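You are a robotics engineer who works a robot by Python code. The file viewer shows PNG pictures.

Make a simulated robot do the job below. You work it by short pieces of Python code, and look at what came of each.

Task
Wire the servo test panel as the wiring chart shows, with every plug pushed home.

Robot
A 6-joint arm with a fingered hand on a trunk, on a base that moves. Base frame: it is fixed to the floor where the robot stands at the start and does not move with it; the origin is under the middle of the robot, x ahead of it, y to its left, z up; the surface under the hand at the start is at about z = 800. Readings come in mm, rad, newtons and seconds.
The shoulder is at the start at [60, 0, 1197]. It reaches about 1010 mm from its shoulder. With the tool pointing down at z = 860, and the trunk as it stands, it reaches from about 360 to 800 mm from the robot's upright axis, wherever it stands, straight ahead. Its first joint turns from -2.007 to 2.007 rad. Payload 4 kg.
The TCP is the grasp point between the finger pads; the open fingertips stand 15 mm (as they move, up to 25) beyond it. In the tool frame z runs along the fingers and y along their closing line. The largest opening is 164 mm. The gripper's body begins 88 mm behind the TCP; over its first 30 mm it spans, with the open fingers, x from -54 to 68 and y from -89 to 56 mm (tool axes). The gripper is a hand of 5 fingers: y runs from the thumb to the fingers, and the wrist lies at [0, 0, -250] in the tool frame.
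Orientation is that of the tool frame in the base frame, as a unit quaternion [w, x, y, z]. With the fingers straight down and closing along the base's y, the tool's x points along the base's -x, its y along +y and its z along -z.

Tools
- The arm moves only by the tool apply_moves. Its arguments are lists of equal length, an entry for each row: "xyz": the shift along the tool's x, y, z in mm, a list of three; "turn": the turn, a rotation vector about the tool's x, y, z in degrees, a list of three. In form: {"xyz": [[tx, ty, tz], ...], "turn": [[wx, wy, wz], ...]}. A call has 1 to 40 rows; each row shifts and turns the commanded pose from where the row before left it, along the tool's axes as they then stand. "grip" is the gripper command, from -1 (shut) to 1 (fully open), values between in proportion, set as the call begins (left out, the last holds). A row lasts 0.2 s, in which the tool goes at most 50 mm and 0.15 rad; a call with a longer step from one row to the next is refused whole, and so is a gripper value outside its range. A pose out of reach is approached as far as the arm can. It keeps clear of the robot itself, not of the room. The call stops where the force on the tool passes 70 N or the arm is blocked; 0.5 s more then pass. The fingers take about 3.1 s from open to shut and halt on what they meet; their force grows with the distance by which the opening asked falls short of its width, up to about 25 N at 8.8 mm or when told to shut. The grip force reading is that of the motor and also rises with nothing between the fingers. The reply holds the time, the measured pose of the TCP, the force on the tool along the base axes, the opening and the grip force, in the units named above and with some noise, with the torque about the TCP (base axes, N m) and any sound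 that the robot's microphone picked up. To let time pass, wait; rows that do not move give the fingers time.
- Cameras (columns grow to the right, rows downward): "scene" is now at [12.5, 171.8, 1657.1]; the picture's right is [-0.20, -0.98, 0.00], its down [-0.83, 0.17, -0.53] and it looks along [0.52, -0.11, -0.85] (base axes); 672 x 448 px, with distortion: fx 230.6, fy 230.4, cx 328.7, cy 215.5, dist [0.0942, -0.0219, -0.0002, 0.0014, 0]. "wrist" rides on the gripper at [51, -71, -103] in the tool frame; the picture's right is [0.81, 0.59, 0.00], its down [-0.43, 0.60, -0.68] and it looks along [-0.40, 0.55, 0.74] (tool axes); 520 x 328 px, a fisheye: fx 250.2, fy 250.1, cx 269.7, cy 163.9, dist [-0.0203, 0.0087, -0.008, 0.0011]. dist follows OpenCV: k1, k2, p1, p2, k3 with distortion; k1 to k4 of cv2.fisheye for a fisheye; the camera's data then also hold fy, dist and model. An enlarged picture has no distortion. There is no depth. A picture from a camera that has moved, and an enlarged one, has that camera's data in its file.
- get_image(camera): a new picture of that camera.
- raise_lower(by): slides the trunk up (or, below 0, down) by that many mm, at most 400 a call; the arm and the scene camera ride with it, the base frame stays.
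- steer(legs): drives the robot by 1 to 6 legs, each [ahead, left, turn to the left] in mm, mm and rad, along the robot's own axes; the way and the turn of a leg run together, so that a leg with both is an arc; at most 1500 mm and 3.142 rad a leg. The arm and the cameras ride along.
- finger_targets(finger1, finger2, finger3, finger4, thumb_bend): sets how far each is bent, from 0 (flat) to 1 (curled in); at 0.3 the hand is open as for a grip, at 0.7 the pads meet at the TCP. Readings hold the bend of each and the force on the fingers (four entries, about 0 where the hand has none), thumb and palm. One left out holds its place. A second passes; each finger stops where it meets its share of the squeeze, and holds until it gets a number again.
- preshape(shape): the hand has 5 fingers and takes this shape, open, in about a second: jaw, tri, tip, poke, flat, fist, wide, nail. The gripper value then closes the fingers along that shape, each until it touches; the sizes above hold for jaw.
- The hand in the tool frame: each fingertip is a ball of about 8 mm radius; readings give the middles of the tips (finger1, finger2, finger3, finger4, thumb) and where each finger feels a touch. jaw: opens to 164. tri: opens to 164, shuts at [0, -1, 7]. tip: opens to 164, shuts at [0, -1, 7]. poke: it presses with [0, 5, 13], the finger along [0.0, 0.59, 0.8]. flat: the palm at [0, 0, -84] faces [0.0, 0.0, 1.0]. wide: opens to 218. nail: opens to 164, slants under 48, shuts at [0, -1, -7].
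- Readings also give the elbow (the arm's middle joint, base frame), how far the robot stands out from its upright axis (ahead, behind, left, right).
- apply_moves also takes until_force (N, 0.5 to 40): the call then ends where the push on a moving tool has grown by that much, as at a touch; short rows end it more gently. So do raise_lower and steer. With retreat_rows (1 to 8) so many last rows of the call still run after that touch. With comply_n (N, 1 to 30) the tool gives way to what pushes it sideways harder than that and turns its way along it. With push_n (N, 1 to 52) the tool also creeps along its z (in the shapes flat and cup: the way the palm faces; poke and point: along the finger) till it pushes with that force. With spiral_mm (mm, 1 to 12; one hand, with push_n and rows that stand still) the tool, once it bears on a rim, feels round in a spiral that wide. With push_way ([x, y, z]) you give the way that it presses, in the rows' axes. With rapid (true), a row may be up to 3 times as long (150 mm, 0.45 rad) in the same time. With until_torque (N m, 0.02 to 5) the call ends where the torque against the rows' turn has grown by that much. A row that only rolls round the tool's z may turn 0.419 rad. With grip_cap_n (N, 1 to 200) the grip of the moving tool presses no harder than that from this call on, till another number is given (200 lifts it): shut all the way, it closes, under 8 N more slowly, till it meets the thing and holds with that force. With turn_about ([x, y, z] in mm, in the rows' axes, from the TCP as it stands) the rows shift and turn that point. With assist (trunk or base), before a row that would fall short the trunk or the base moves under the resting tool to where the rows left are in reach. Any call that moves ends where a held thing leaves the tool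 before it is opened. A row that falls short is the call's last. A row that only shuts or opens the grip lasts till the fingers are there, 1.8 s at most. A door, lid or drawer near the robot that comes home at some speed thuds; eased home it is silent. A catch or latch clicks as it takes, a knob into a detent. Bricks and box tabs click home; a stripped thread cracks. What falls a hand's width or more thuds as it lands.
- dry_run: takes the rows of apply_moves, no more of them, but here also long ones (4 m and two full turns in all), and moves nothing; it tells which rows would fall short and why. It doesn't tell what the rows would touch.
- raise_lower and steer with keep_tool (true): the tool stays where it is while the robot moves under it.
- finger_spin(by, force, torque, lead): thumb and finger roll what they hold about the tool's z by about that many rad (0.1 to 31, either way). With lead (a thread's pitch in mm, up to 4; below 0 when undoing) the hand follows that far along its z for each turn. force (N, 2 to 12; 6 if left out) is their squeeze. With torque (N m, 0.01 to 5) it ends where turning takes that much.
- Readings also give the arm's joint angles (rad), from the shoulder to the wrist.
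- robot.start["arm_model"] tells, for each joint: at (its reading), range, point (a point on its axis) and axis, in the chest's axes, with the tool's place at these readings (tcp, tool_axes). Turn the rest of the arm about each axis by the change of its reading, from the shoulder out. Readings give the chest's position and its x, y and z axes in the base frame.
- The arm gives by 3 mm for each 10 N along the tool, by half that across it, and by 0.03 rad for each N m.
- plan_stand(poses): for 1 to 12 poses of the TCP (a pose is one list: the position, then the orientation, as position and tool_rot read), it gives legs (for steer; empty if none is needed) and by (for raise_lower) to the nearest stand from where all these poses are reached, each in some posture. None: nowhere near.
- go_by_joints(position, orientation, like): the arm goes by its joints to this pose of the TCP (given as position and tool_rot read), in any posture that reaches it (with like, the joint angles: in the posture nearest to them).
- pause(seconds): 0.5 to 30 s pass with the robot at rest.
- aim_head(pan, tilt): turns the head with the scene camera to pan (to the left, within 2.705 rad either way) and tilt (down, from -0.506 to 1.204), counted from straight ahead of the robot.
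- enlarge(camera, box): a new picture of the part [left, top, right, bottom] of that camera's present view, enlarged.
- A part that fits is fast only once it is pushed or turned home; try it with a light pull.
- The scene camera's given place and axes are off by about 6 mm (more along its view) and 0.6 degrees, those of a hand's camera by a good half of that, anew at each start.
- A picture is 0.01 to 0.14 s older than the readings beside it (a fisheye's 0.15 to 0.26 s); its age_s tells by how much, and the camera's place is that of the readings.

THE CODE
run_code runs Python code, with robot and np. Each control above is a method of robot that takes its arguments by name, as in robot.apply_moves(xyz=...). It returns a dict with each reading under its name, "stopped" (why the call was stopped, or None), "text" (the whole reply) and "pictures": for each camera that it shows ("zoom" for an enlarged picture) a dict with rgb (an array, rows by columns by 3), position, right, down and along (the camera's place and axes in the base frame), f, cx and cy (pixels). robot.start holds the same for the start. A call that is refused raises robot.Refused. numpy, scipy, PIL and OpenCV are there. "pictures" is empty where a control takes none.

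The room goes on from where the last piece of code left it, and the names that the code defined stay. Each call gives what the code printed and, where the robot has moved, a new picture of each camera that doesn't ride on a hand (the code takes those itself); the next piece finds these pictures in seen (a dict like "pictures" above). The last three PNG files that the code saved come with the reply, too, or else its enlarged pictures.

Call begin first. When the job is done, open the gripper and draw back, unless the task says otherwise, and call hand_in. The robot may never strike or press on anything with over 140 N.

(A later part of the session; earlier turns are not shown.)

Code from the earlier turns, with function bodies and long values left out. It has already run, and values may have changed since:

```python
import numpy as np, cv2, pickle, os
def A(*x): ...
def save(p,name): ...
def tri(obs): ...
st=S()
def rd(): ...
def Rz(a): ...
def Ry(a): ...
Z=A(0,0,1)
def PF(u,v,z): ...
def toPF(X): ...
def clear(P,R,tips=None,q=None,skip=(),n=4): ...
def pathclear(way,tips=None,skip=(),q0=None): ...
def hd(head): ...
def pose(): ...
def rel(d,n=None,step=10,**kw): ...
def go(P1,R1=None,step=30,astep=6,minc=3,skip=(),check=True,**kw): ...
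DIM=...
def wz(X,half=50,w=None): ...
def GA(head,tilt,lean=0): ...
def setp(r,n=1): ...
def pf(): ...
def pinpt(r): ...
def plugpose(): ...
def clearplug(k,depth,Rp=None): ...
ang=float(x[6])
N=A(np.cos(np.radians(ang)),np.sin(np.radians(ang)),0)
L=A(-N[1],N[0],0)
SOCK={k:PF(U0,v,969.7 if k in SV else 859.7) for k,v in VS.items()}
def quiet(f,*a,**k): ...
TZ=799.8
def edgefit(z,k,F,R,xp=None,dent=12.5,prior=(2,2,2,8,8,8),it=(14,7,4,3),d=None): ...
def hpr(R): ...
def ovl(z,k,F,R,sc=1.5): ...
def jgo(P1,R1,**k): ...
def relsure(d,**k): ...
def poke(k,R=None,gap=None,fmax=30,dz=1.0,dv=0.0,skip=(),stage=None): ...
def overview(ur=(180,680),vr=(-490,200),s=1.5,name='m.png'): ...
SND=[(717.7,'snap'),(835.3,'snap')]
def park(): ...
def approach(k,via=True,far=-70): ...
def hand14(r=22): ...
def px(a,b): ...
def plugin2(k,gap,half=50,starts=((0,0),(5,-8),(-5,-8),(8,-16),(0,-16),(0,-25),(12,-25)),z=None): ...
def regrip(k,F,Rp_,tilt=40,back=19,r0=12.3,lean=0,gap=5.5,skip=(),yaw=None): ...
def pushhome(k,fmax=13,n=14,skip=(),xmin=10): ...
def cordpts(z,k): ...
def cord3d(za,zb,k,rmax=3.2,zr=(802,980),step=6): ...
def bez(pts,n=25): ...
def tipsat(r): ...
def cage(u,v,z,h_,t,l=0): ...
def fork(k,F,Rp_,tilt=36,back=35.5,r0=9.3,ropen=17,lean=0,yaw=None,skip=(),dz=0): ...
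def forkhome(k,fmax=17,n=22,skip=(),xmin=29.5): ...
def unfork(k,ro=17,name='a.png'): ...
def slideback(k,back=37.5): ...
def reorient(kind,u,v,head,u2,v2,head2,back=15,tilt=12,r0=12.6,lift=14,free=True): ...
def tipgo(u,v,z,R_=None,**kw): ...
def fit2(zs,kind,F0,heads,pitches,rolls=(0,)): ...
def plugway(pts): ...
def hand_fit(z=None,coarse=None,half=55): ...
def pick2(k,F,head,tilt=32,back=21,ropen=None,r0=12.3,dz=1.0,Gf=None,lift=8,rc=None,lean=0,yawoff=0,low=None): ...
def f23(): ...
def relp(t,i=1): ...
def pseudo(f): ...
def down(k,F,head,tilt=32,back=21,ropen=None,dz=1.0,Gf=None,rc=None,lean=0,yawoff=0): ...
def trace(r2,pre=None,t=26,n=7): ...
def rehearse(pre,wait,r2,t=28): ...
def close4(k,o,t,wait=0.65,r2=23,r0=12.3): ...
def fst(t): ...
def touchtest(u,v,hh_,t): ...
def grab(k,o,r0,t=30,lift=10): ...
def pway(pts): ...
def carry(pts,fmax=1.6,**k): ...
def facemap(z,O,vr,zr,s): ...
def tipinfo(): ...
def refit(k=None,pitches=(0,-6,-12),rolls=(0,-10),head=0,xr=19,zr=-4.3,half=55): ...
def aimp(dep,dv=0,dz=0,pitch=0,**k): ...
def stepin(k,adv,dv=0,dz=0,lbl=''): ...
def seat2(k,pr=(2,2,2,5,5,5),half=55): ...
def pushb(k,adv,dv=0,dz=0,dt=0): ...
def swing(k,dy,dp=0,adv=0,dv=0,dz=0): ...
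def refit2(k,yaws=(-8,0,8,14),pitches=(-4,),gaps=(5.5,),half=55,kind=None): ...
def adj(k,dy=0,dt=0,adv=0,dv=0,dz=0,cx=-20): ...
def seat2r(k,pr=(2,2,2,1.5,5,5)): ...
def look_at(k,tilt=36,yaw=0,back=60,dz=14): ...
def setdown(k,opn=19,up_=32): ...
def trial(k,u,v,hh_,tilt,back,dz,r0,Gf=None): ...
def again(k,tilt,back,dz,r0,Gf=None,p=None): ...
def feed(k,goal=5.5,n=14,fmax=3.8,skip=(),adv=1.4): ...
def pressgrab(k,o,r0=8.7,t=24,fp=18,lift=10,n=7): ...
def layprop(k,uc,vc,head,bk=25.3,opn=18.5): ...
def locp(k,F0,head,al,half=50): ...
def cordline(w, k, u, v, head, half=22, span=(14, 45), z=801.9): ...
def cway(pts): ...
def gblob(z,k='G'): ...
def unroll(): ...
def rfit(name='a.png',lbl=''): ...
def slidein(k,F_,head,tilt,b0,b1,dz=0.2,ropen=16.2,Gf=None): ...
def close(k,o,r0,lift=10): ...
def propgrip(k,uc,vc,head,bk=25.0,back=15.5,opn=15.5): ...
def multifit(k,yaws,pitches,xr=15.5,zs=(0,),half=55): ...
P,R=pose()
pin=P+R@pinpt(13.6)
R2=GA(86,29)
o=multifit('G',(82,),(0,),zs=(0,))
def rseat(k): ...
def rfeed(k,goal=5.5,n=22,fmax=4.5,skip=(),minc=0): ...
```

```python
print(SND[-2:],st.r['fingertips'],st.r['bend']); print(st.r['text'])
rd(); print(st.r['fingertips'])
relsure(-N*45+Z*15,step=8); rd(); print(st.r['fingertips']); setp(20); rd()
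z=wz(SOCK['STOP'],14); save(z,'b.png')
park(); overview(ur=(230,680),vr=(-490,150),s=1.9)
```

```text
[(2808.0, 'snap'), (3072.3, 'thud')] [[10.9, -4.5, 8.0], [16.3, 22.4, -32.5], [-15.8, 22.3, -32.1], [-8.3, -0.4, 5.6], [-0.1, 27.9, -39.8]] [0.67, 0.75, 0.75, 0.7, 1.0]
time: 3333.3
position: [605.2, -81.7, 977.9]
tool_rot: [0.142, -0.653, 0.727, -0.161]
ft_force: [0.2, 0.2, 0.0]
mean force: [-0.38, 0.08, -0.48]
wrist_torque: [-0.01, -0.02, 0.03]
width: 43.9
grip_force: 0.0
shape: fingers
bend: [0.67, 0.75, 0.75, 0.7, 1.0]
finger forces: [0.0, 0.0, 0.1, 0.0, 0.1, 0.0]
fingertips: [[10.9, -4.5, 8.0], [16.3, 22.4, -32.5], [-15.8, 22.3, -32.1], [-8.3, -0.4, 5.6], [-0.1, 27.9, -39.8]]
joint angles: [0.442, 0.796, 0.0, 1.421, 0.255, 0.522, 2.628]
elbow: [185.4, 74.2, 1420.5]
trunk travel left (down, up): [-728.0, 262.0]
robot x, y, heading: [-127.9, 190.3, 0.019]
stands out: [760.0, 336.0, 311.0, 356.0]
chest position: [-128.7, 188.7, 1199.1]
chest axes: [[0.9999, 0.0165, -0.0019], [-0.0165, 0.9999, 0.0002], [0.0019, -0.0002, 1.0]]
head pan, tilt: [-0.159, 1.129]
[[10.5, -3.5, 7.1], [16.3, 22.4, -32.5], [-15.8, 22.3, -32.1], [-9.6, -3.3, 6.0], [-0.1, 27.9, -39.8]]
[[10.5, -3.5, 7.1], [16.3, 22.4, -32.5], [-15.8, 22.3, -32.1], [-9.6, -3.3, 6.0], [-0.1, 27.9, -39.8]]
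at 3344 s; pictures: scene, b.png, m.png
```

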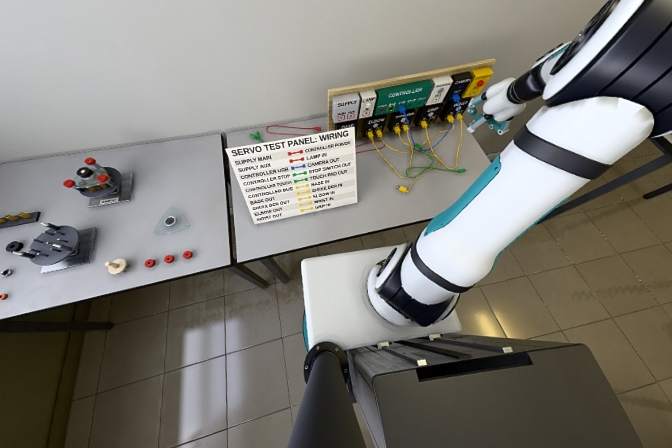

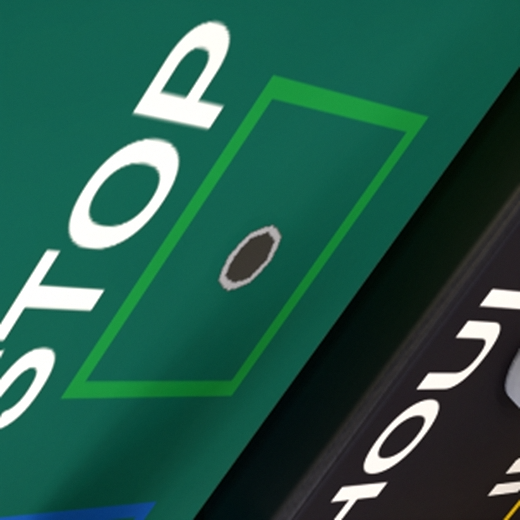

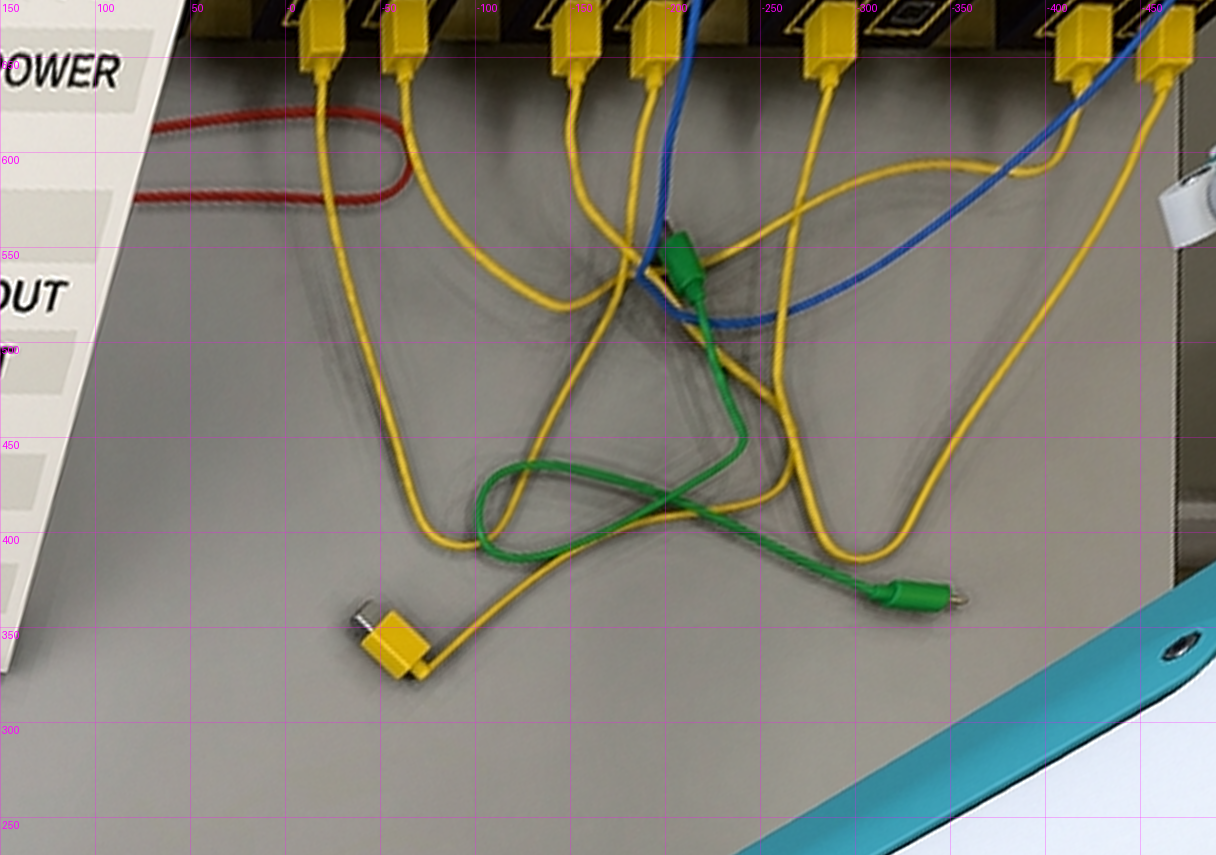

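```python
X0=PF(535,-200,822)
R=GA(20,28); jgo(PF(470,-260,900)-R@pinpt(15),R); rd(); za=wz(X0,70)
jgo(PF(465,-205,885)-R@pinpt(15),R); rd(); zb=wz(X0,70)
X,er=tri([(za,gblob(za)),(zb,gblob(zb))]); print(toPF(X),er)
print(pseudo(fit2))
save(np.hstack([za['rgb'],zb['rgb']]),'a.png')
```

```text
[ 536.46 -209.27  820.  ] [0.4, 0.5]
  swap
  None =>best
  heads get_iter for_iter =>h_ end_for
  rolls get_iter for_iter =>r_ end_for J
  pitches get_iter for_iter =>p_ end_for J
  Rz ang h_ + ()1 Ry p_ ()1 @ Rx r_ ()1 @ =>R0 F0 R0 tup2 <fn> set_func =>par
  fitplug zs, kind par np .zeros|self 6 ()1 <fn> occl 5 ('it',) ()7 =>o
  best JN o 1 [] best 1 [] bool(>) JT J par o 0 [] ()1 o 1 [] tup2 =>best J
  best 0 [] unpack_s =>Fb, Rb =>_ print toPF Fb ()1 hpr Rb ()1 best 1 [] ()3 save np .hstack|self zs get_iter z swap lis0 swap get_iter for_iter =>z overlay z, kind Fb, Rb ()4 list_app J end_for swap =>z ()1 'a.png' ()2 Fb, Rb tup2 ret  swap =>z reraise
at 3348 s; pictures: scene, a.png
```

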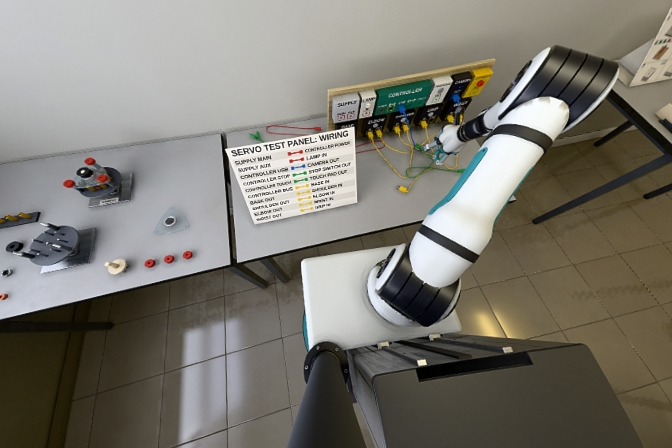

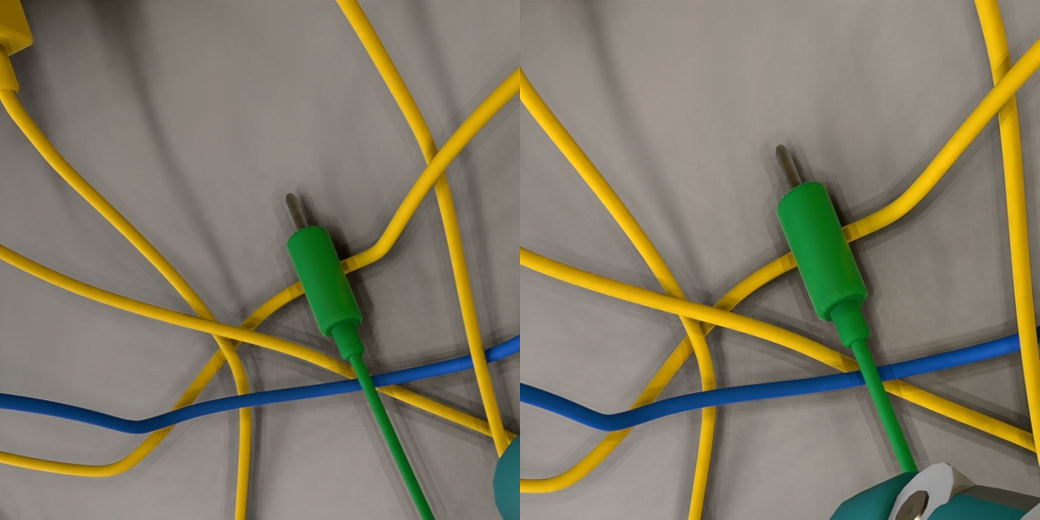

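```python
Fb,Rb=fit2([za,zb],'G',X+hd(15)*13-Z*4,(10,20),(10,25))
e=hpr(Rb); Rb=Rz(ang+e[0])@Ry(e[1])
F_,R_,inf=edgefit(zb,'G',Fb,Rb,prior=(2,2,2,0.01,4,4)); print(np.round(toPF(F_),1),hpr(R_),inf['n'],inf['rms'])
save(ovl(zb,'G',F_,R_),'b.png')
```

```text
[ 549.31 -205.43  815.53] [ 15.32  15.82 -22.91] 0.8188976377952756
[ 552.3 -203.6  807. ] [14.18 10.86 -0.26] 142 0.044
at 3348 s; pictures: a.png, b.png
```

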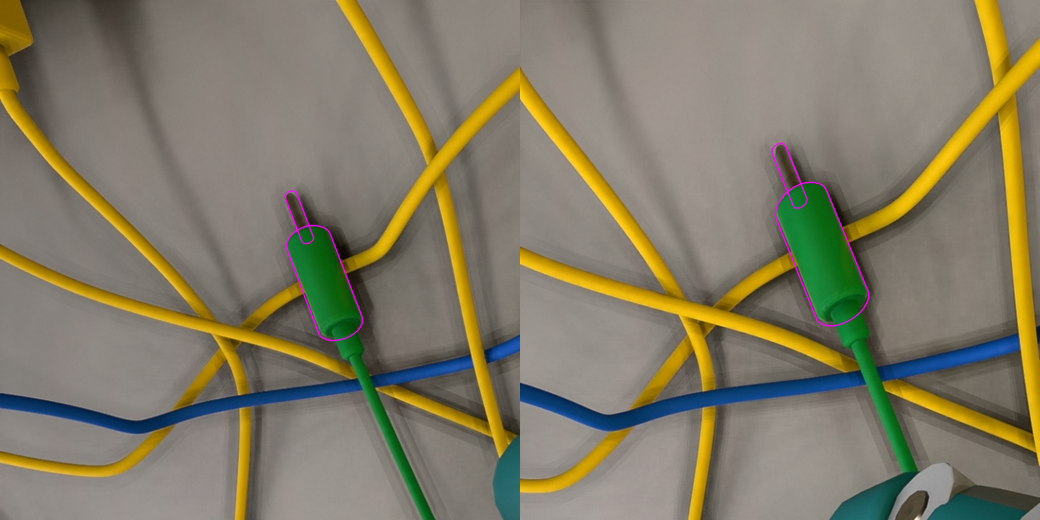

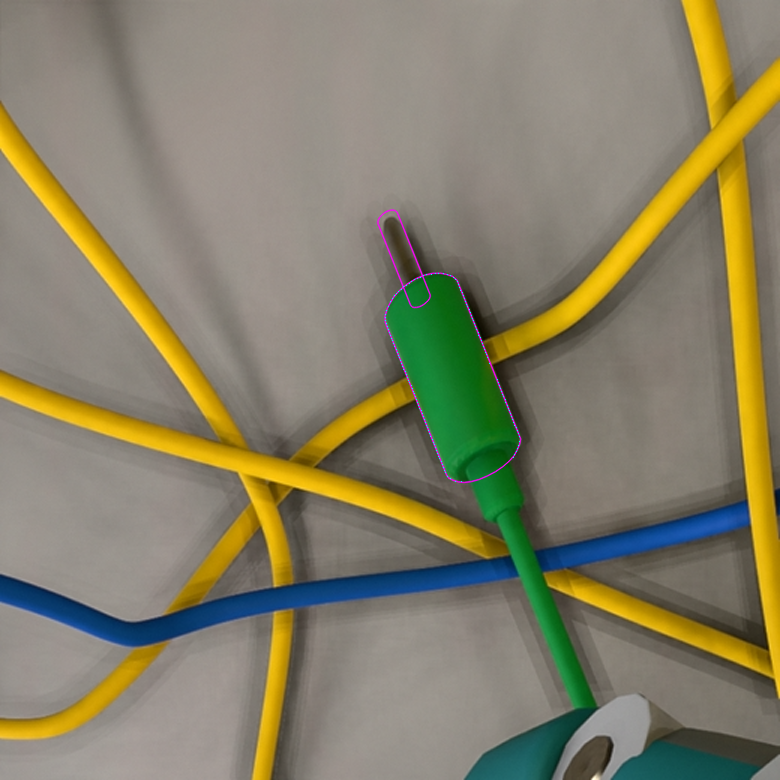

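```python
def airdown(k,F_,R_,back=21,rt=30,ropen=17.5,zt=0.3,yawoff=0):
    e=hpr(R_); Rg=GA(e[0]+yawoff,rt-e[1]); G=F_-R_[:,0]*back
    setp(ropen); Pg=G-Rg@pinpt(13.0)
    go(Pg+Z*24,Rg); quiet(go,Pg+Z*5,Rg,step=4,check=False,until_force=2.5); rd()
    for it in range(2):
        z=wz(F_-R_[:,0]*14,55); F1,R1,inf=edgefit(z,k,F_,R_,prior=(3,3,3,0.01,5,5)); P,R=pose()
        d=R1.T@(F1-(P+R@pinpt(13.0))); print('pre',np.round(d,1),np.round(hpr(R1)[:2],1),inf['n'],pf())
        if inf['n']<80 or np.linalg.norm(F1-F_)>7: save(ovl(z,k,F1,R1),'a.png'); return None
        F_,R_=F1,R1
        r=quiet(rel,R1@A(d[0]-back,d[1]-0.4,d[2]-zt),step=1.0,until_force=1.5); rd()
    z=wz(F_-R_[:,0]*14,55); F1,R1,inf=edgefit(z,k,F_,R_,prior=(3,3,3,0.01,5,5)); P,R=pose()
    print('at',np.round(R1.T@(F1-(P+R@pinpt(13.0))),1),np.round(hpr(R1)[:2],1),inf['n'],pf(),st.r['mean force']); save(ovl(z,k,F1,R1),'a.png'); return F1,R1
o=airdown('G',F_,R_,back=21.5)
```

```text
pre [22.   0.1 -6.1] [14.   6.4] 229 (0.0, 0.1)
pre [22.8  0.2 -0.4] [15.4  4. ] 263 (0.1, 0.1)
at [21.7  0.2  0. ] [16.3  3.2] 265 (0.1, 0.0) [0.06, 0.36, 1.72]
at 3355 s; pictures: scene, a.png
```

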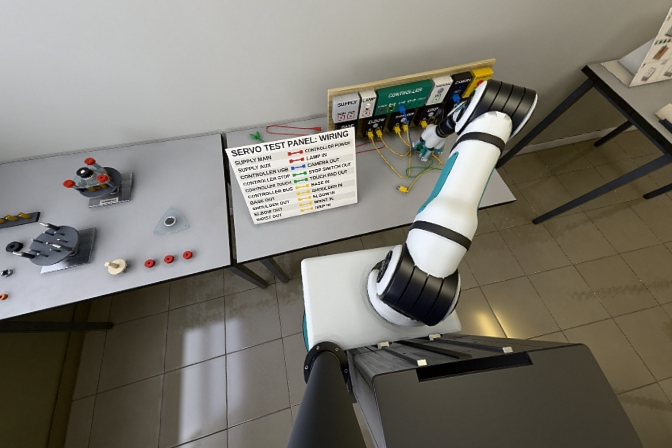

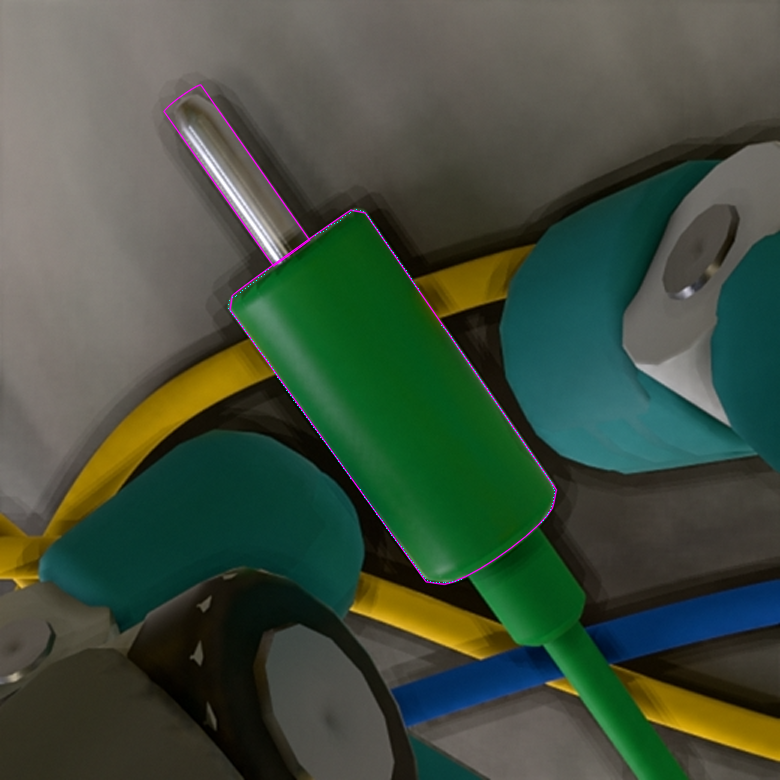

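```python
P,R=pose(); pin=P+R@pinpt(13.0); R2=GA(16.5,26)
quiet(go,pin+Z*0.5-R2@pinpt(13.0),R2,step=3,astep=3,check=False); rd(); print(st.r['finger forces'],st.r['mean force'])
o=multifit('G',(16,),(2,),xr=21.5,zs=(0,))
close('G',o,11.0,20); fst(29)
```

```text
[0.0, 0.0, 0.1, 0.0, 0.0, 0.0] [0.14, 0.26, 0.83]
16 2 0 -> [14.9 -2.4] [22.2  0.4 -1.1] 261 0.044
closed (6.3, 5.1) 1.5  plug [ 554.3 -203.   829.2] [14.4 -1.8] rel [21.3  0.6 -2. ] n 146 (4.9, 4.8) x 12.5 -11.9
[4.9, 0.0, 0.1, 4.8] [16.3 43.2 22.2] [-15.8  42.9  21.9] [12.5, -3.8, 7.3] [-11.9, -6.6, 6.4] [0.63, -0.2, -0.47]
at 3361 s; pictures: scene, a.png
```

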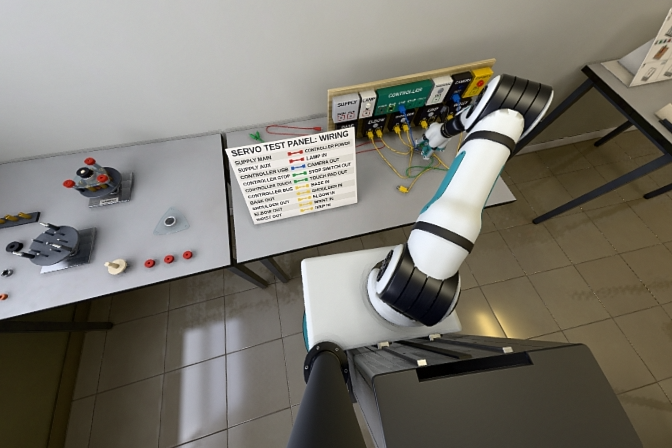

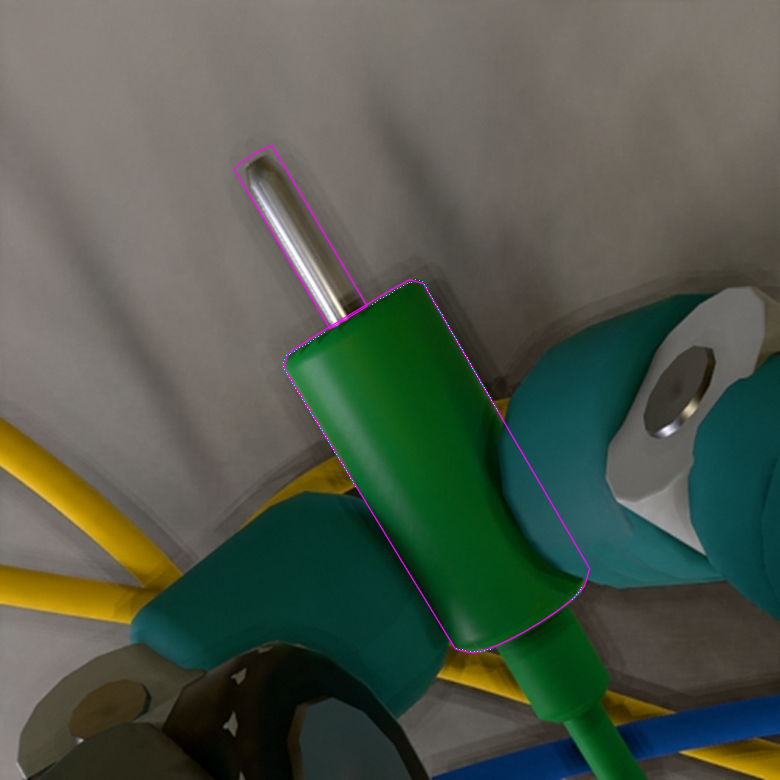

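```python
carry([(535,-205,870,14,0),(480,-200,890,20,0)])
for (u,v) in ((330,-200),(420,30),(330,0)):
  for hh_ in (10,45,80):
    for p in (55,70):
        pts=[(430,-190,880,(20+hh_)/2,p/3),(u,v,860,hh_,p),(u,v,814,hh_,p)]
        c=pathclear(pway(pts)); print((u,v),hh_,p,c['margin'],c['err'],c['clear'])
```

```text
(535, -205, 870, 14, 0) F [-0.2 -0.3 -0.1] (5.0, 4.8)
(480, -200, 890, 20, 0) F [ 0.2  0.1 -0.2] (5.0, 4.8)
(330, -200) 10 55 0.22 0.0 (23.6, 'table', 'f1l2')
(330, -200) 10 70 -0.08 0.0 (25.9, 'table', 'f4l2')
(330, -200) 45 55 0.52 0.0 (23.6, 'table', 'f1l2')
(330, -200) 45 70 0.3 0.0 (25.9, 'table', 'f4l2')
(330, -200) 80 55 0.57 0.0 (23.6, 'table', 'f1l2')
(330, -200) 80 70 0.38 0.0 (25.9, 'table', 'f4l2')
(420, 30) 10 55 0.17 0.0 (23.6, 'table', 'f1l2')
(420, 30) 10 70 -0.17 0.0 (-30.2, 'lamp', 'wrist')
(420, 30) 45 55 0.37 0.0 (-18.5, 'chart', 'wrist')
(420, 30) 45 70 0.09 0.0 (-21.5, 'chart', 'forearm')
(420, 30) 80 55 0.57 0.0 (-31.3, 'chart', 'wrist')
(420, 30) 80 70 0.4 0.0 (-58.7, 'chart', 'wrist')
(330, 0) 10 55 0.19 0.0 (23.6, 'table', 'f1l2')
(330, 0) 10 70 0.03 0.0 (25.9, 'table', 'f4l2')
(330, 0) 45 55 0.38 0.0 (21.6, 'chart', 'wrist')
(330, 0) 45 70 0.27 0.0 (-37.6, 'chart', 'wrist')
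(330, 0) 80 55 0.4 0.0 (23.4, 'chart', 'cam')
(330, 0) 80 70 0.2 0.0 (6.8, 'chart', 'cam')
at 3365 s; pictures: scene
```

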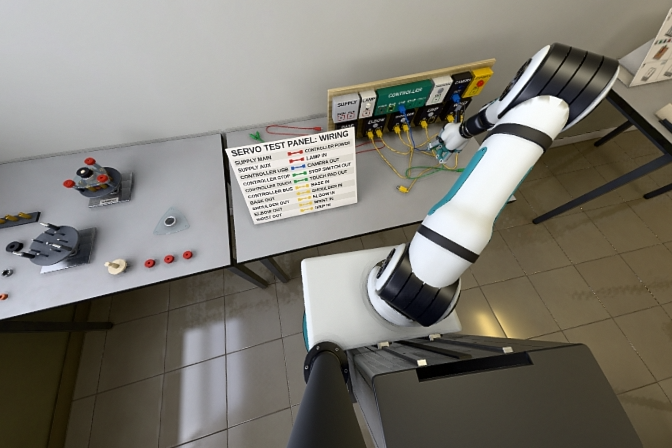

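```python
print(carry([(420,-200,880,40,20),(350,-205,865,60,50),(320,-215,840,70,76),(320,-215,819,70,78)]))
F_,R_=rfit()
def axial(n=12,adv=0.5,fmax=5):
    F_,R_=quiet(rfit,None); ax=R_[:,0].copy(); P,R=pose(); R0=R@st.Rh
    for i in range(n):
        quiet(rel,ax*adv,n=1,filt=0); rd(); F_,R_=quiet(rfit,None); f=A(st.r['mean force']); d=R0.T@R_[:,0]
        print('z %.1f'%(toPF(F_+R_[:,0]*DIM[st.k]['Lm'])[2]-TZ),'Fax %.1f'%(-f@ax),np.round(R0.T@f,1),'yaw %.1f pitch %.1f'%(np.degrees(d[1]),-np.degrees(d[2])),np.round(st.rel,1),st.inf['n'],pf(),st.r['fingertips'][0],st.r['fingertips'][3])
        if -f@ax>fmax or min(pf())<1 or st.inf['n']<45: break
    save(ovl(st.z,st.k,*plugpose()),'a.png')
t=toPF(F_+R_[:,0]*14.1)[2]-TZ; print(t)
relsure(-Z*(t-1.0),step=2); rd(); axial(n=14)
```

```text
(420, -200, 880, 40, 20) F [ 0.1 -0.2 -0.3] (5.0, 4.8)
(350, -205, 865, 60, 50) F [0.  0.1 0.1] (4.7, 4.6)
(320, -215, 840, 70, 76) F [ 0.1  0.1 -0.1] (4.6, 4.8)
(320, -215, 819, 70, 78) F [ 0.1 -0.3 -0. ] (4.7, 4.6)
True
 plug [ 320.3 -215.8  818.5] [60.3 79. ] rel [21.4  0.2 -2.1] n 133 (4.7, 4.6) x 12.3 -11.9
4.905184972771281
z 0.5 Fax -0.1 [ 0.1 -0.5 -0.6] yaw -0.2 pitch -1.0 [21.3  0.2 -2.4] 140 (4.8, 4.8) [12.3, -4.1, 7.6] [-11.9, -6.6, 6.4]
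z 0.0 Fax -0.2 [0.2 0.1 0.1] yaw -0.1 pitch -0.7 [21.4  0.2 -2.3] 140 (4.7, 4.7) [12.3, -4.1, 7.6] [-11.9, -6.6, 6.4]
z -0.4 Fax -0.4 [0.4 0.4 0.1] yaw -0.2 pitch -1.2 [21.3  0.2 -2.4] 140 (4.7, 4.8) [12.3, -4.1, 7.6] [-11.9, -6.6, 6.4]
z -1.0 Fax 0.2 [-0.2  0.2  0. ] yaw -0.1 pitch -0.7 [21.4  0.2 -2.3] 141 (4.7, 4.8) [12.3, -4.1, 7.6] [-11.9, -6.6, 6.4]
z -0.8 Fax 0.9 [-0.9 -0.1 -0.2] yaw -0.5 pitch -2.6 [20.8  0.2 -2.7] 140 (4.9, 4.9) [12.3, -4.1, 7.6] [-11.9, -6.6, 6.4]
z -1.4 Fax 0.9 [-0.9  0.1  0.1] yaw -0.5 pitch -1.7 [20.8  0.1 -2.4] 141 (4.8, 4.7) [12.3, -4.1, 7.6] [-11.9, -6.6, 6.4]
z -1.2 Fax 1.6 [-1.6  0.1 -0. ] yaw -0.7 pitch -3.1 [21.  -0.  -3.3] 135 (4.9, 4.8) [12.3, -3.1, 6.0] [-11.9, -6.6, 6.4]
z -1.4 Fax 2.2 [-2.2  0.  -0.3] yaw -0.8 pitch -2.7 [21.2 -0.5 -2.1] 135 (4.9, 4.8) [11.5, -3.6, 5.8] [-12.3, -4.7, 7.7]
z -1.2 Fax 2.4 [-2.4 -0.2  0.1] yaw -0.6 pitch -3.1 [20.5 -0.6 -2.3] 134 (4.8, 5.0) [11.5, -3.6, 5.8] [-12.3, -4.7, 7.7]
z -1.0 Fax 3.7 [-3.7  0.2  0. ] yaw -0.5 pitch -3.2 [21.   0.6 -2.7] 130 (4.9, 5.1) [13.0, -2.1, 5.7] [-11.4, -3.9, 6.4]
z -1.4 Fax 3.5 [-3.5  0.3 -0.2] yaw -0.6 pitch -3.5 [21.   0.6 -2.9] 128 (4.9, 5.0) [13.0, -2.1, 5.7] [-11.4, -3.9, 6.4]
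z -1.3 Fax 4.6 [-4.6  0.2 -0.5] yaw -1.0 pitch -2.7 [19.8  0.7 -3.7] 128 (4.9, 5.0) [13.0, -2.1, 5.7] [-10.5, -4.9, 5.9]
z -1.9 Fax 4.5 [-4.5  0.4 -0.1] yaw -1.0 pitch -2.9 [19.8  0.8 -3.8] 127 (4.9, 5.0) [13.0, -2.1, 5.7] [-10.5, -4.9, 5.9]
z -1.9 Fax 4.0 [-4.   0.1 -0.2] yaw -0.8 pitch -2.9 [19.7  0.5 -3.6] 123 (4.7, 4.9) [12.1, -1.2, 6.1] [-10.5, -4.9, 5.9]
at 3389 s; pictures: scene, a.png
```

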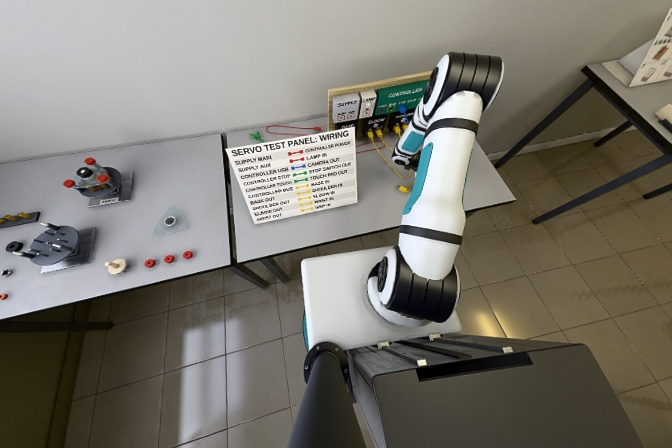

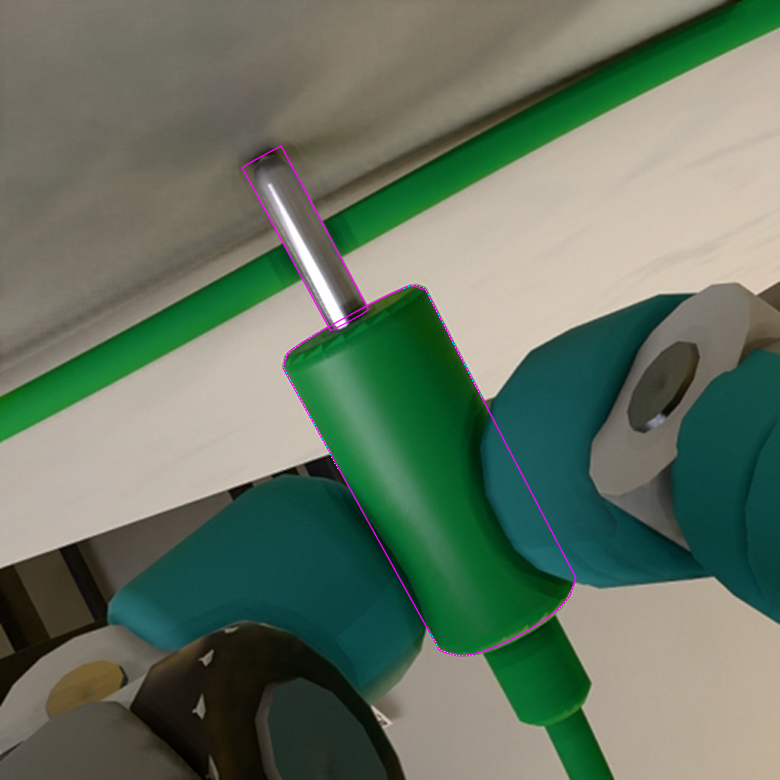

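```python
import types
names=[n for n,v in globals().items() if isinstance(v,types.FunctionType)]
for f in (rfeed,rseat,rfit,axial,aimp,approach,clearplug,fork,forkhome): 
    print('=====',f.__name__); 
    try: pseudo(f)
    except Exception as e: print(e)
```

```text
===== rfeed
===== rseat
===== rfit
===== axial
===== aimp
===== approach
===== clearplug
===== fork
===== forkhome
at 3389 s; pictures: none, as the robot has not moved
```

```python
for f in (rfeed,rseat,rfit,axial,aimp,approach,clearplug): 
    print('=====',f.__name__); 
    try: print(pseudo(f))
    except Exception as e: print(e)
```

```text
===== rfeed
  rseat k ()1 unpack_s =>gap, t =>e, f st .rel 0 [] st .rel 2 [] =>z0, x0 e .copy|self ()0 =>e0 'steps' =>out lis0 =>log DIM st .k [] 'Lm' [] =>Lm
  range n ()1 get_iter for_iter =>i end_for
  st .rel 0 [] Lm + 0.5 max t 0 [] 0 ()2 * - =>lev
  t 0 [] -0.9 bool(<) JF min 1.5 -0.3 t 0 [] - 0.6 + ()2 J t 0 [] 2.8 bool(<) JF 0.7 J f 0 [] -2 bool(>) JF 1.4 J 1.0 =>adv
  t 0 [] -0.5 bool(<) JF np .zeros|self 3 ()1 J L np .clip|self np .radians|self e 0 [] e0 0 [] t 0 [] 3 < * - ()1 lev * 0.6 * 0.12 f 1 [] * + -0.7 0.7 ()3 * Z np .clip|self np .radians|self e 1 [] e0 1 [] t 0 [] 3 < * - ()1 neg lev * 0.6 * 0.1 f 2 [] * + -0.7 0.7 ()3 * + =>corr
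  quiet rel N adv * corr + 2 0 ('n', 'filt') ()4 rd ()0
  rseat k ()1 unpack_s =>gap, t =>e, f clear pose ()0 'skip' skip map1 ()1 0 [] =>c
  log .append|self 'gap %.1f tip%s hp%s rel%s n%d F%s %s %s' gap np .round|self t 1 ()2 np .round|self e None 2 binary_s 1 ()2 np .round|self st .rel 1 ()2 st .inf 'n' [] np .round|self f 1 ()2 pf ()0 c 0 [] 3 bool(<) JF c J '' tup8 % ()1
  gap, goal bool(<) JF 'in' =>out J
  t 0 [] 1.5 bool(<) JF f 0 [] -1.6 bool(<) JF 'rim' =>out J
  st .rel 0 [] x0 2.5 - bool(<) JT min pf ()0 ()1 1.0 bool(<) JT st .rel 2 [] z0 1.5 - bool(<) JT st .inf 'n' [] 45 bool(<) JF 'slip' =>out J
  c 0 [] minc bool(<) JF 'near' =>out J
  f 0 [] fmax neg bool(<) JT J 'force' =>out J
  print '\n' .join|self log ()1 ()1 print out ()1 save ovl st .z st .k lis2 plugpose ()0 list_ext ()6 ()0 'a.png' ()2 out ret 
===== rseat
  quiet rfit None ()2 unpack_s =>F_, R_ toPF st .r 'mean force' [] ()1 =>f st .T N 0.22 * f 0 [] * - =>T
  F_, T - neg N @ =>gap toPF F_, R_ None None sli2 0 tup2 [] DIM st .k [] 'Lm' [] * + T - ()1 =>t, gap st =>gap
  gap, t hpr R_ ()1 f tup4 ret 
===== rfit
  pose ()0 unpack_s =>P, R unroll ()0 P, R st .Fh @ + =>F0, R st .Rh @ =>R0 wz F0, R0 None None sli2 0 tup2 [] 8 * - 55 ()2 =>z, z st =>z
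  edgefit z st .k F0, R0 (4, 4, 4, 0.01, 12, 12) ('prior',) ()5 unpack_s =>F_, R_ =>inf, inf st =>inf
  inf 'n' [] 45 bool(>=) JF inf 'rms' [] 0.08 bool(<) JF np .linalg .norm|self F_, F0 - ()1 8 bool(<) JF R .T F_, P - @ st =>Fh R .T R_ @ st =>Rh unroll ()0 R st .Rh @ =>R_ J
  print 'BAD FIT' inf 'n' [] ()2 F0, R0 =>R_, F_
  st .r 'fingertips' [] =>tp, P R A tp 0 [] ()1 A tp 3 [] ()1 + @ 2 / + =>pin, R_ .T F_, pin - @ st =>rel
  print lbl 'plug' np .round|self toPF F_ ()1 1 ()2 np .round|self hpr R_ ()1 None 2 binary_s 1 ()2 'rel' np .round|self st .rel 1 ()2 'n' inf 'n' [] pf ()0 'x' tp 0 [] 0 [] tp 3 [] 0 [] ()12
  name to_bool JF save ovl z st .k F_, R_ ()4 name ()2
  F_, R_ tup2 ret 
===== axial
  quiet rfit None ()2 unpack_s =>F_, R_ R_ None None sli2 0 tup2 [] .copy|self ()0 =>ax pose ()0 unpack_s =>P, R R st .Rh @ =>R0
  range n ()1 get_iter for_iter =>i end_for
  quiet rel ax, adv * 1 0 ('n', 'filt') ()4 rd ()0 quiet rfit None ()2 unpack_s =>F_, R_ A st .r 'mean force' [] ()1 =>f, R0 .T R_ None None sli2 0 tup2 [] @ =>d
  print 'z %.1f' toPF F_, R_ None None sli2 0 tup2 [] DIM st .k [] 'Lm' [] * + ()1 2 [] TZ - % 'Fax %.1f' f neg ax @ % np .round|self R0 .T f @ 1 ()2 'yaw %.1f pitch %.1f' np .degrees|self d 1 [] ()1 np .degrees|self d 2 [] ()1 neg tup2 % np .round|self st .rel 1 ()2 st .inf 'n' [] pf ()0 st .r 'fingertips' [] 0 [] st .r 'fingertips' [] 3 [] ()9
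  f neg ax @ fmax bool(>) JT min pf ()0 ()1 1 bool(<) JT st .inf 'n' [] 45 bool(<) JT J J
  save ovl st .z st .k lis2 plugpose ()0 list_ext ()6 ()0 'a.png' ()2 ret None
===== aimp
  Rz ang ()1 Ry pitch ()1 @ =>Rp
  goplug st .T N dep * + L dv * + Z dz * + Rp A DIM st .k [] 'Lm' [] 0 0 ()3 @ - Rp tup2 map0 k dict_mer ()1 ret 
===== approach
  k st =>sk SOCK k [] .copy|self ()0 st =>T BIAS st .k [] unpack_s =>dv, dz
  via to_bool JF
  plugpose ()0 unpack_s =>F, Rp_ goplug PF toPF F ()1 0 [] toPF F ()1 1 [] max toPF F ()1 2 [] 850 ()2 ()3 Rp_ 20 ('step',) ()3 aimat far 5 ('astep',) ()2
  aimat -27 12 ('step',) ()2 rd ()0 quiet sight k ()2 hand_fit ()0
  aimat -11 dv, dz 8 0 ('step', 'minc') ()5 rd ()0 sight k ()1 hand_fit ()0
  st .inf 'n' [] 50 bool(<) JT min pf ()0 ()1 1.5 bool(<) JF Exception 'plug not seen' ()1 raise_va
  aimat -3 dv, dz 4 -3 ('step', 'minc') ()5 rd ()0 seat k 'at -3' ()2 ret 
===== clearplug
  Rp JNN Rz ang ()1 J Rp =>Rp
  holdpose SOCK k [] N depth DIM st .k [] 'Lm' [] - * + Rp st .Fh st .Rh ()4 unpack_s =>P, R ik P, R st .r 'joint angles' [] ()3 unpack_s =>q, e =>m round m 2 ()2 round e 1 ()2 clear P, R None q ()4 tup3 ret
at 3389 s; pictures: none, as the robot has not moved
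```

```python
for f in (fork,forkhome,unfork,poke,hand14,setp,close,cage): 
    print('=====',f.__name__); 
    try: print(pseudo(f))
    except Exception as e: print(e)
```

```text
===== fork
  KIND k [] =>kind hpr Rp_ ()1 =>e, F Rp_ None None sli2 0 tup2 [] back * - Z dz * + =>G GA yaw JNN e 0 [] 0.5 * J yaw tilt, lean ()3 =>R, G R pinpt 10.5 ()1 @ - =>P
  abs fstate 1 ()1 0 [] fstate 4 ()1 0 [] + 2 / ropen - ()1 3 bool(>) JF setp ropen ()1
  pose ()0 0 [] =>P0
  np .linalg .norm|self P0 P - ()1 12 bool(>) JF go P N 4 * - Z max 0 min 12 P0 P - 2 [] ()2 ()2 * + R 6 4 skip 0 ('step', 'astep', 'skip', 'minc') ()6
  go P, R 3 0 skip ('step', 'minc', 'skip') ()5 setp r0 ()1 rd ()0 fs (1, 4) ()1
  pose ()0 unpack_s =>P, R kind st =>k R .T Rp_ @ st =>Rh R .T F, P - @ st =>Fh
  seat k 'fork' ()2 ret 
===== forkhome
  seat k False ('show_',) ()2 unpack_s =>gap, t =>e False st =>snd 'steps' =>out lis0 =>log
  range n ()1 get_iter for_iter =>i end_for
  st .rel 0 [] DIM st .k [] 'Lm' [] + 0.5 max t 0 [] 0 ()2 * - =>lev toPF st .r 'mean force' [] ()1 =>f max abs e 0 [] ()1 abs e 1 [] ()1 ()2 3.5 > =>big
  L np .clip|self np .radians|self e 0 [] ()1 lev * 0.6 * f 1 [] 0.12 * + -2 2 ()3 * Z np .clip|self np .radians|self e 1 [] ()1 neg lev * 0.6 * f 2 [] 0.08 * + -2 2 ()3 * + =>corr
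  big to_bool JF np .clip|self 2.5 f 0 [] + 0.45 * -0.5 1.0 ()3 J f 0 [] -7 bool(>) JF 1.2 J 0.9 =>adv
  quiet rel N adv * corr + 2 0 ('n', 'filt') ()4 rd ()0 seat k False ('show_',) ()2 unpack_s =>gap, t =>e clear meas ()0 'skip' skip map1 ()1 0 [] =>c toPF st .r 'mean force' [] ()1 =>f
  log .append|self 'gap ' gap '.1f' format_w ' hpr' np .round|self e 1 ()2 format_s ' rel' np .round|self st .rel 1 ()2 format_s ' F' np .round|self f 1 ()2 format_s ' ' pf ()0 format_s ' ' c 0 [] 3 bool(<) JF c J '' format_s str12 ()1
  st .snd to_bool JF 'snap' =>out J
  st .inf 'n' [] 50 bool(<) JF 'blind' =>out J
  st .rel 0 [] xmin bool(<) JT abs st .rel 2 [] ()1 5.5 bool(>) JF 'slip' =>out J
  c 0 [] 1.0 bool(<) JF 'near ' c 1 [] + =>out J
  f 0 [] fmax neg bool(<) JT abs f 1 [] ()1 5 bool(>) JT abs f 2 [] ()1 5 bool(>) JF 'force' =>out J
  max abs e 0 [] ()1 abs e 1 [] ()1 ()2 24 bool(>) JF 'tilt' =>out J
  J
  J
  out 'snap' bool(==) JF
  range 3 ()1 get_iter for_iter =>j end_for
  f 0 [] -8 bool(<) JF gap 0.6 bool(<) JF J
  quiet rel N 1.0 * 2 0 ('n', 'filt') ()4 rd ()0 seat k False ('show_',) ()2 unpack_s =>gap, t =>e toPF st .r 'mean force' [] ()1 =>f, log .append|self '+ gap ' gap '.1f' format_w ' hpr' np .round|self e 1 ()2 format_s ' F' np .round|self f 1 ()2 format_s str6 ()1 J
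  print '\n' .join|self out 'snap' bool(!=) JF log J log None 2 binary_s '..' lis1 + log -3 None binary_s + ()1 ()1 print out len log ()1 ()2 out ret 
===== unfork
  toPF st .r 'mean force' [] ()1 =>f relsure N max f 0 [] 0.4 * 0.5 - -7 ()2 * 2 ('step',) ()2 setp ro ()1 relsure N neg 12 * Z 10 * + 4 ('step',) ()2 rd ()0 resync ()0 quiet sight k ()2
  plugin2 k 0.0 ((0, -1), (0, -6), (4, -3), (-4, -3)) ('starts',) ()3 unpack_s =>F, Rp_ =>im, n save im, name ()2 F st .T - neg N @ ret 
===== poke
  KIND k [] =>kind, gap JNN st .gap J gap =>gap DIM kind [] 'L' [] =>Lb, R JNN GB 0 48 ()2 J R =>R
  SOCK k [] .copy|self ()0 =>T, T N gap, Lb + 7 + * - Z dz * + L dv * + R POKE @ - =>Pc PLUGGED .discard|self k ()1
  stage JNN Pc N 45 * - Z 45 * + J stage =>Ps
  rel N neg 15 * Z 35 * + 12 ('step',) ()2 jgo Ps, R ()2 shape 'poke' ()1 rd ()0
  go Pc N 24 * - Z 7 * + R 12 skip ('step', 'skip') ()4 rd ()0 None st =>sk sight k ()1 =>d
  d JN Pc PF d ()0 + =>Pc
  False st =>snd go Pc N 14 * - R 3 skip ('step', 'skip') ()4 pose ()0 0 [] =>P0
  clear Pc N gap 1 + * + R, skip ('skip',) ()3 0 [] =>c
  c 0 [] 1 bool(<) JF Exception 'poke not clear ' c format_s str2 ()1 raise_va
  lis0 =>log
  range 24 ()1 get_iter for_iter =>i end_for
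  quiet rel N 2 * 3 0 ('n', 'filt') ()4 force ()0 =>f meas ()0 unpack_s =>P =>Rm toPF P Rm A st .r 'fingertips' [] 4 [] ()1 @ + st .T - ()1 =>th log .append|self th 0 [] '.0f' format_w ':' f 0 [] neg '.0f' format_w str3 ()1
  st .snd to_bool JT f 0 [] fmax neg bool(<) JT abs f 1 [] ()1 6 bool(>) JT abs f 2 [] ()1 7 bool(>) JT th 0 [] Lb neg 2.5 - bool(>) JT J J
  st .snd =>ok
  ok to_bool JF quiet rel N 1.0 * 2 0 ('n', 'filt') ()4 force ()0 =>f
  print 'poke' ' ' .join|self log ()1 'end' th f ok to_bool JF 'SNAP' J 'NO SNAP' ()6
  quiet rel N neg 14 * 2.5 0 ('step', 'filt') ()4 quiet rel N neg 25 * Z 12 * + 6 0 ('step', 'filt') ()4 resync ()0 rel N neg 15 * Z 35 * + 12 ('step',) ()2
  ok to_bool JF PLUGGED .add|self k ()1
  ok ret 
===== hand14
  st .r 'shape' [] 'poke' bool(!=) JF shape 'poke' ()1 rd ()0
  setf 45 45 ('f1', 'f4') ()2 setf 45 45 ('f1', 'f4') ()2 ft 1.0 ('thumb_bend',) ()1 ft 1.0 ('thumb_bend',) ()1 setp 30 ()1 setp r ()1
  st .r 'bend' [] =>b, b 4 [] 0.95 bool(>) JF abs b 1 [] 0.75 - ()1 0.03 bool(<) JF abs b 2 [] 0.75 - ()1 0.03 bool(<) JT  b ()0 raise_va ret None
===== setp
  range n ()1 get_iter for_iter =>i setf r, r ('f1', 'f4') ()2 J end_for ret None
===== close
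  setp r0 ()1 pose ()0 unpack_s =>P, R k st =>k R .T o 1 [] @ st =>Rh R .T o 0 [] P - @ st =>Fh print 'closed' pf ()0 st .r 'ft_force' [] 2 [] ' ' ('end',) ()4
  relsure Z lift * 3 ('step',) ()2 rd ()0 rd ()0 rfit ()0 min pf ()0 ()1 0.8 > ret 
===== cage
  GA h_, t l ()3 =>R PF u, v z ()3 R pinpt 8 ()1 @ - R tup2 ret
at 3389 s; pictures: none, as the robot has not moved
```

```python
F_,R_=plugpose()
relsure(-R_[:,0]*12,step=2); rd(); rd()
rfit('a.png')
print(st.r['text'])
print(hpr(plugpose()[1]))
```

```text
plug [ 320.2 -217.2  821.6] [50.6 68.3] rel [19.1  0.  -5.3] n 130 (5.1, 5.2) x 12.2 -10.8
time: 3391.1
position: [339.4, -181.8, 849.1]
tool_rot: [0.446, 0.887, -0.1, -0.068]
ft_force: [-0.3, 0.3, 0.1]
mean force: [-0.08, -0.01, 0.11]
wrist_torque: [0.03, 0.01, -0.03]
width: 42.4
grip_force: 4.5
shape: fingers
bend: [0.68, 0.75, 0.75, 0.68, 1.0]
finger forces: [5.1, 0.0, 0.1, 5.2, 0.0, 0.0]
fingertips: [[12.2, -3.2, 6.1], [16.3, 22.4, -32.5], [-15.8, 22.3, -32.1], [-10.8, -6.3, 7.3], [-0.1, 27.9, -39.8]]
touch: [[6.8, -2.6, 7.9], -, -, [-5.2, -5.7, 8.5], -]
joint angles: [0.382, 0.983, 0.0, 1.798, -1.405, 0.948, 2.655]
elbow: [224.8, 76.7, 1362.8]
trunk travel left (down, up): [-728.0, 262.0]
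robot x, y, heading: [-127.9, 190.3, 0.019]
stands out: [582.0, 336.0, 311.0, 401.0]
chest position: [-127.1, 187.0, 1199.3]
chest axes: [[0.9999, 0.0165, -0.0017], [-0.0165, 0.9999, 0.0001], [0.0017, -0.0001, 1.0]]
head pan, tilt: [-0.159, 1.129]
[50.6  68.34 -0.  ]
at 3391 s; pictures: scene, a.png
```

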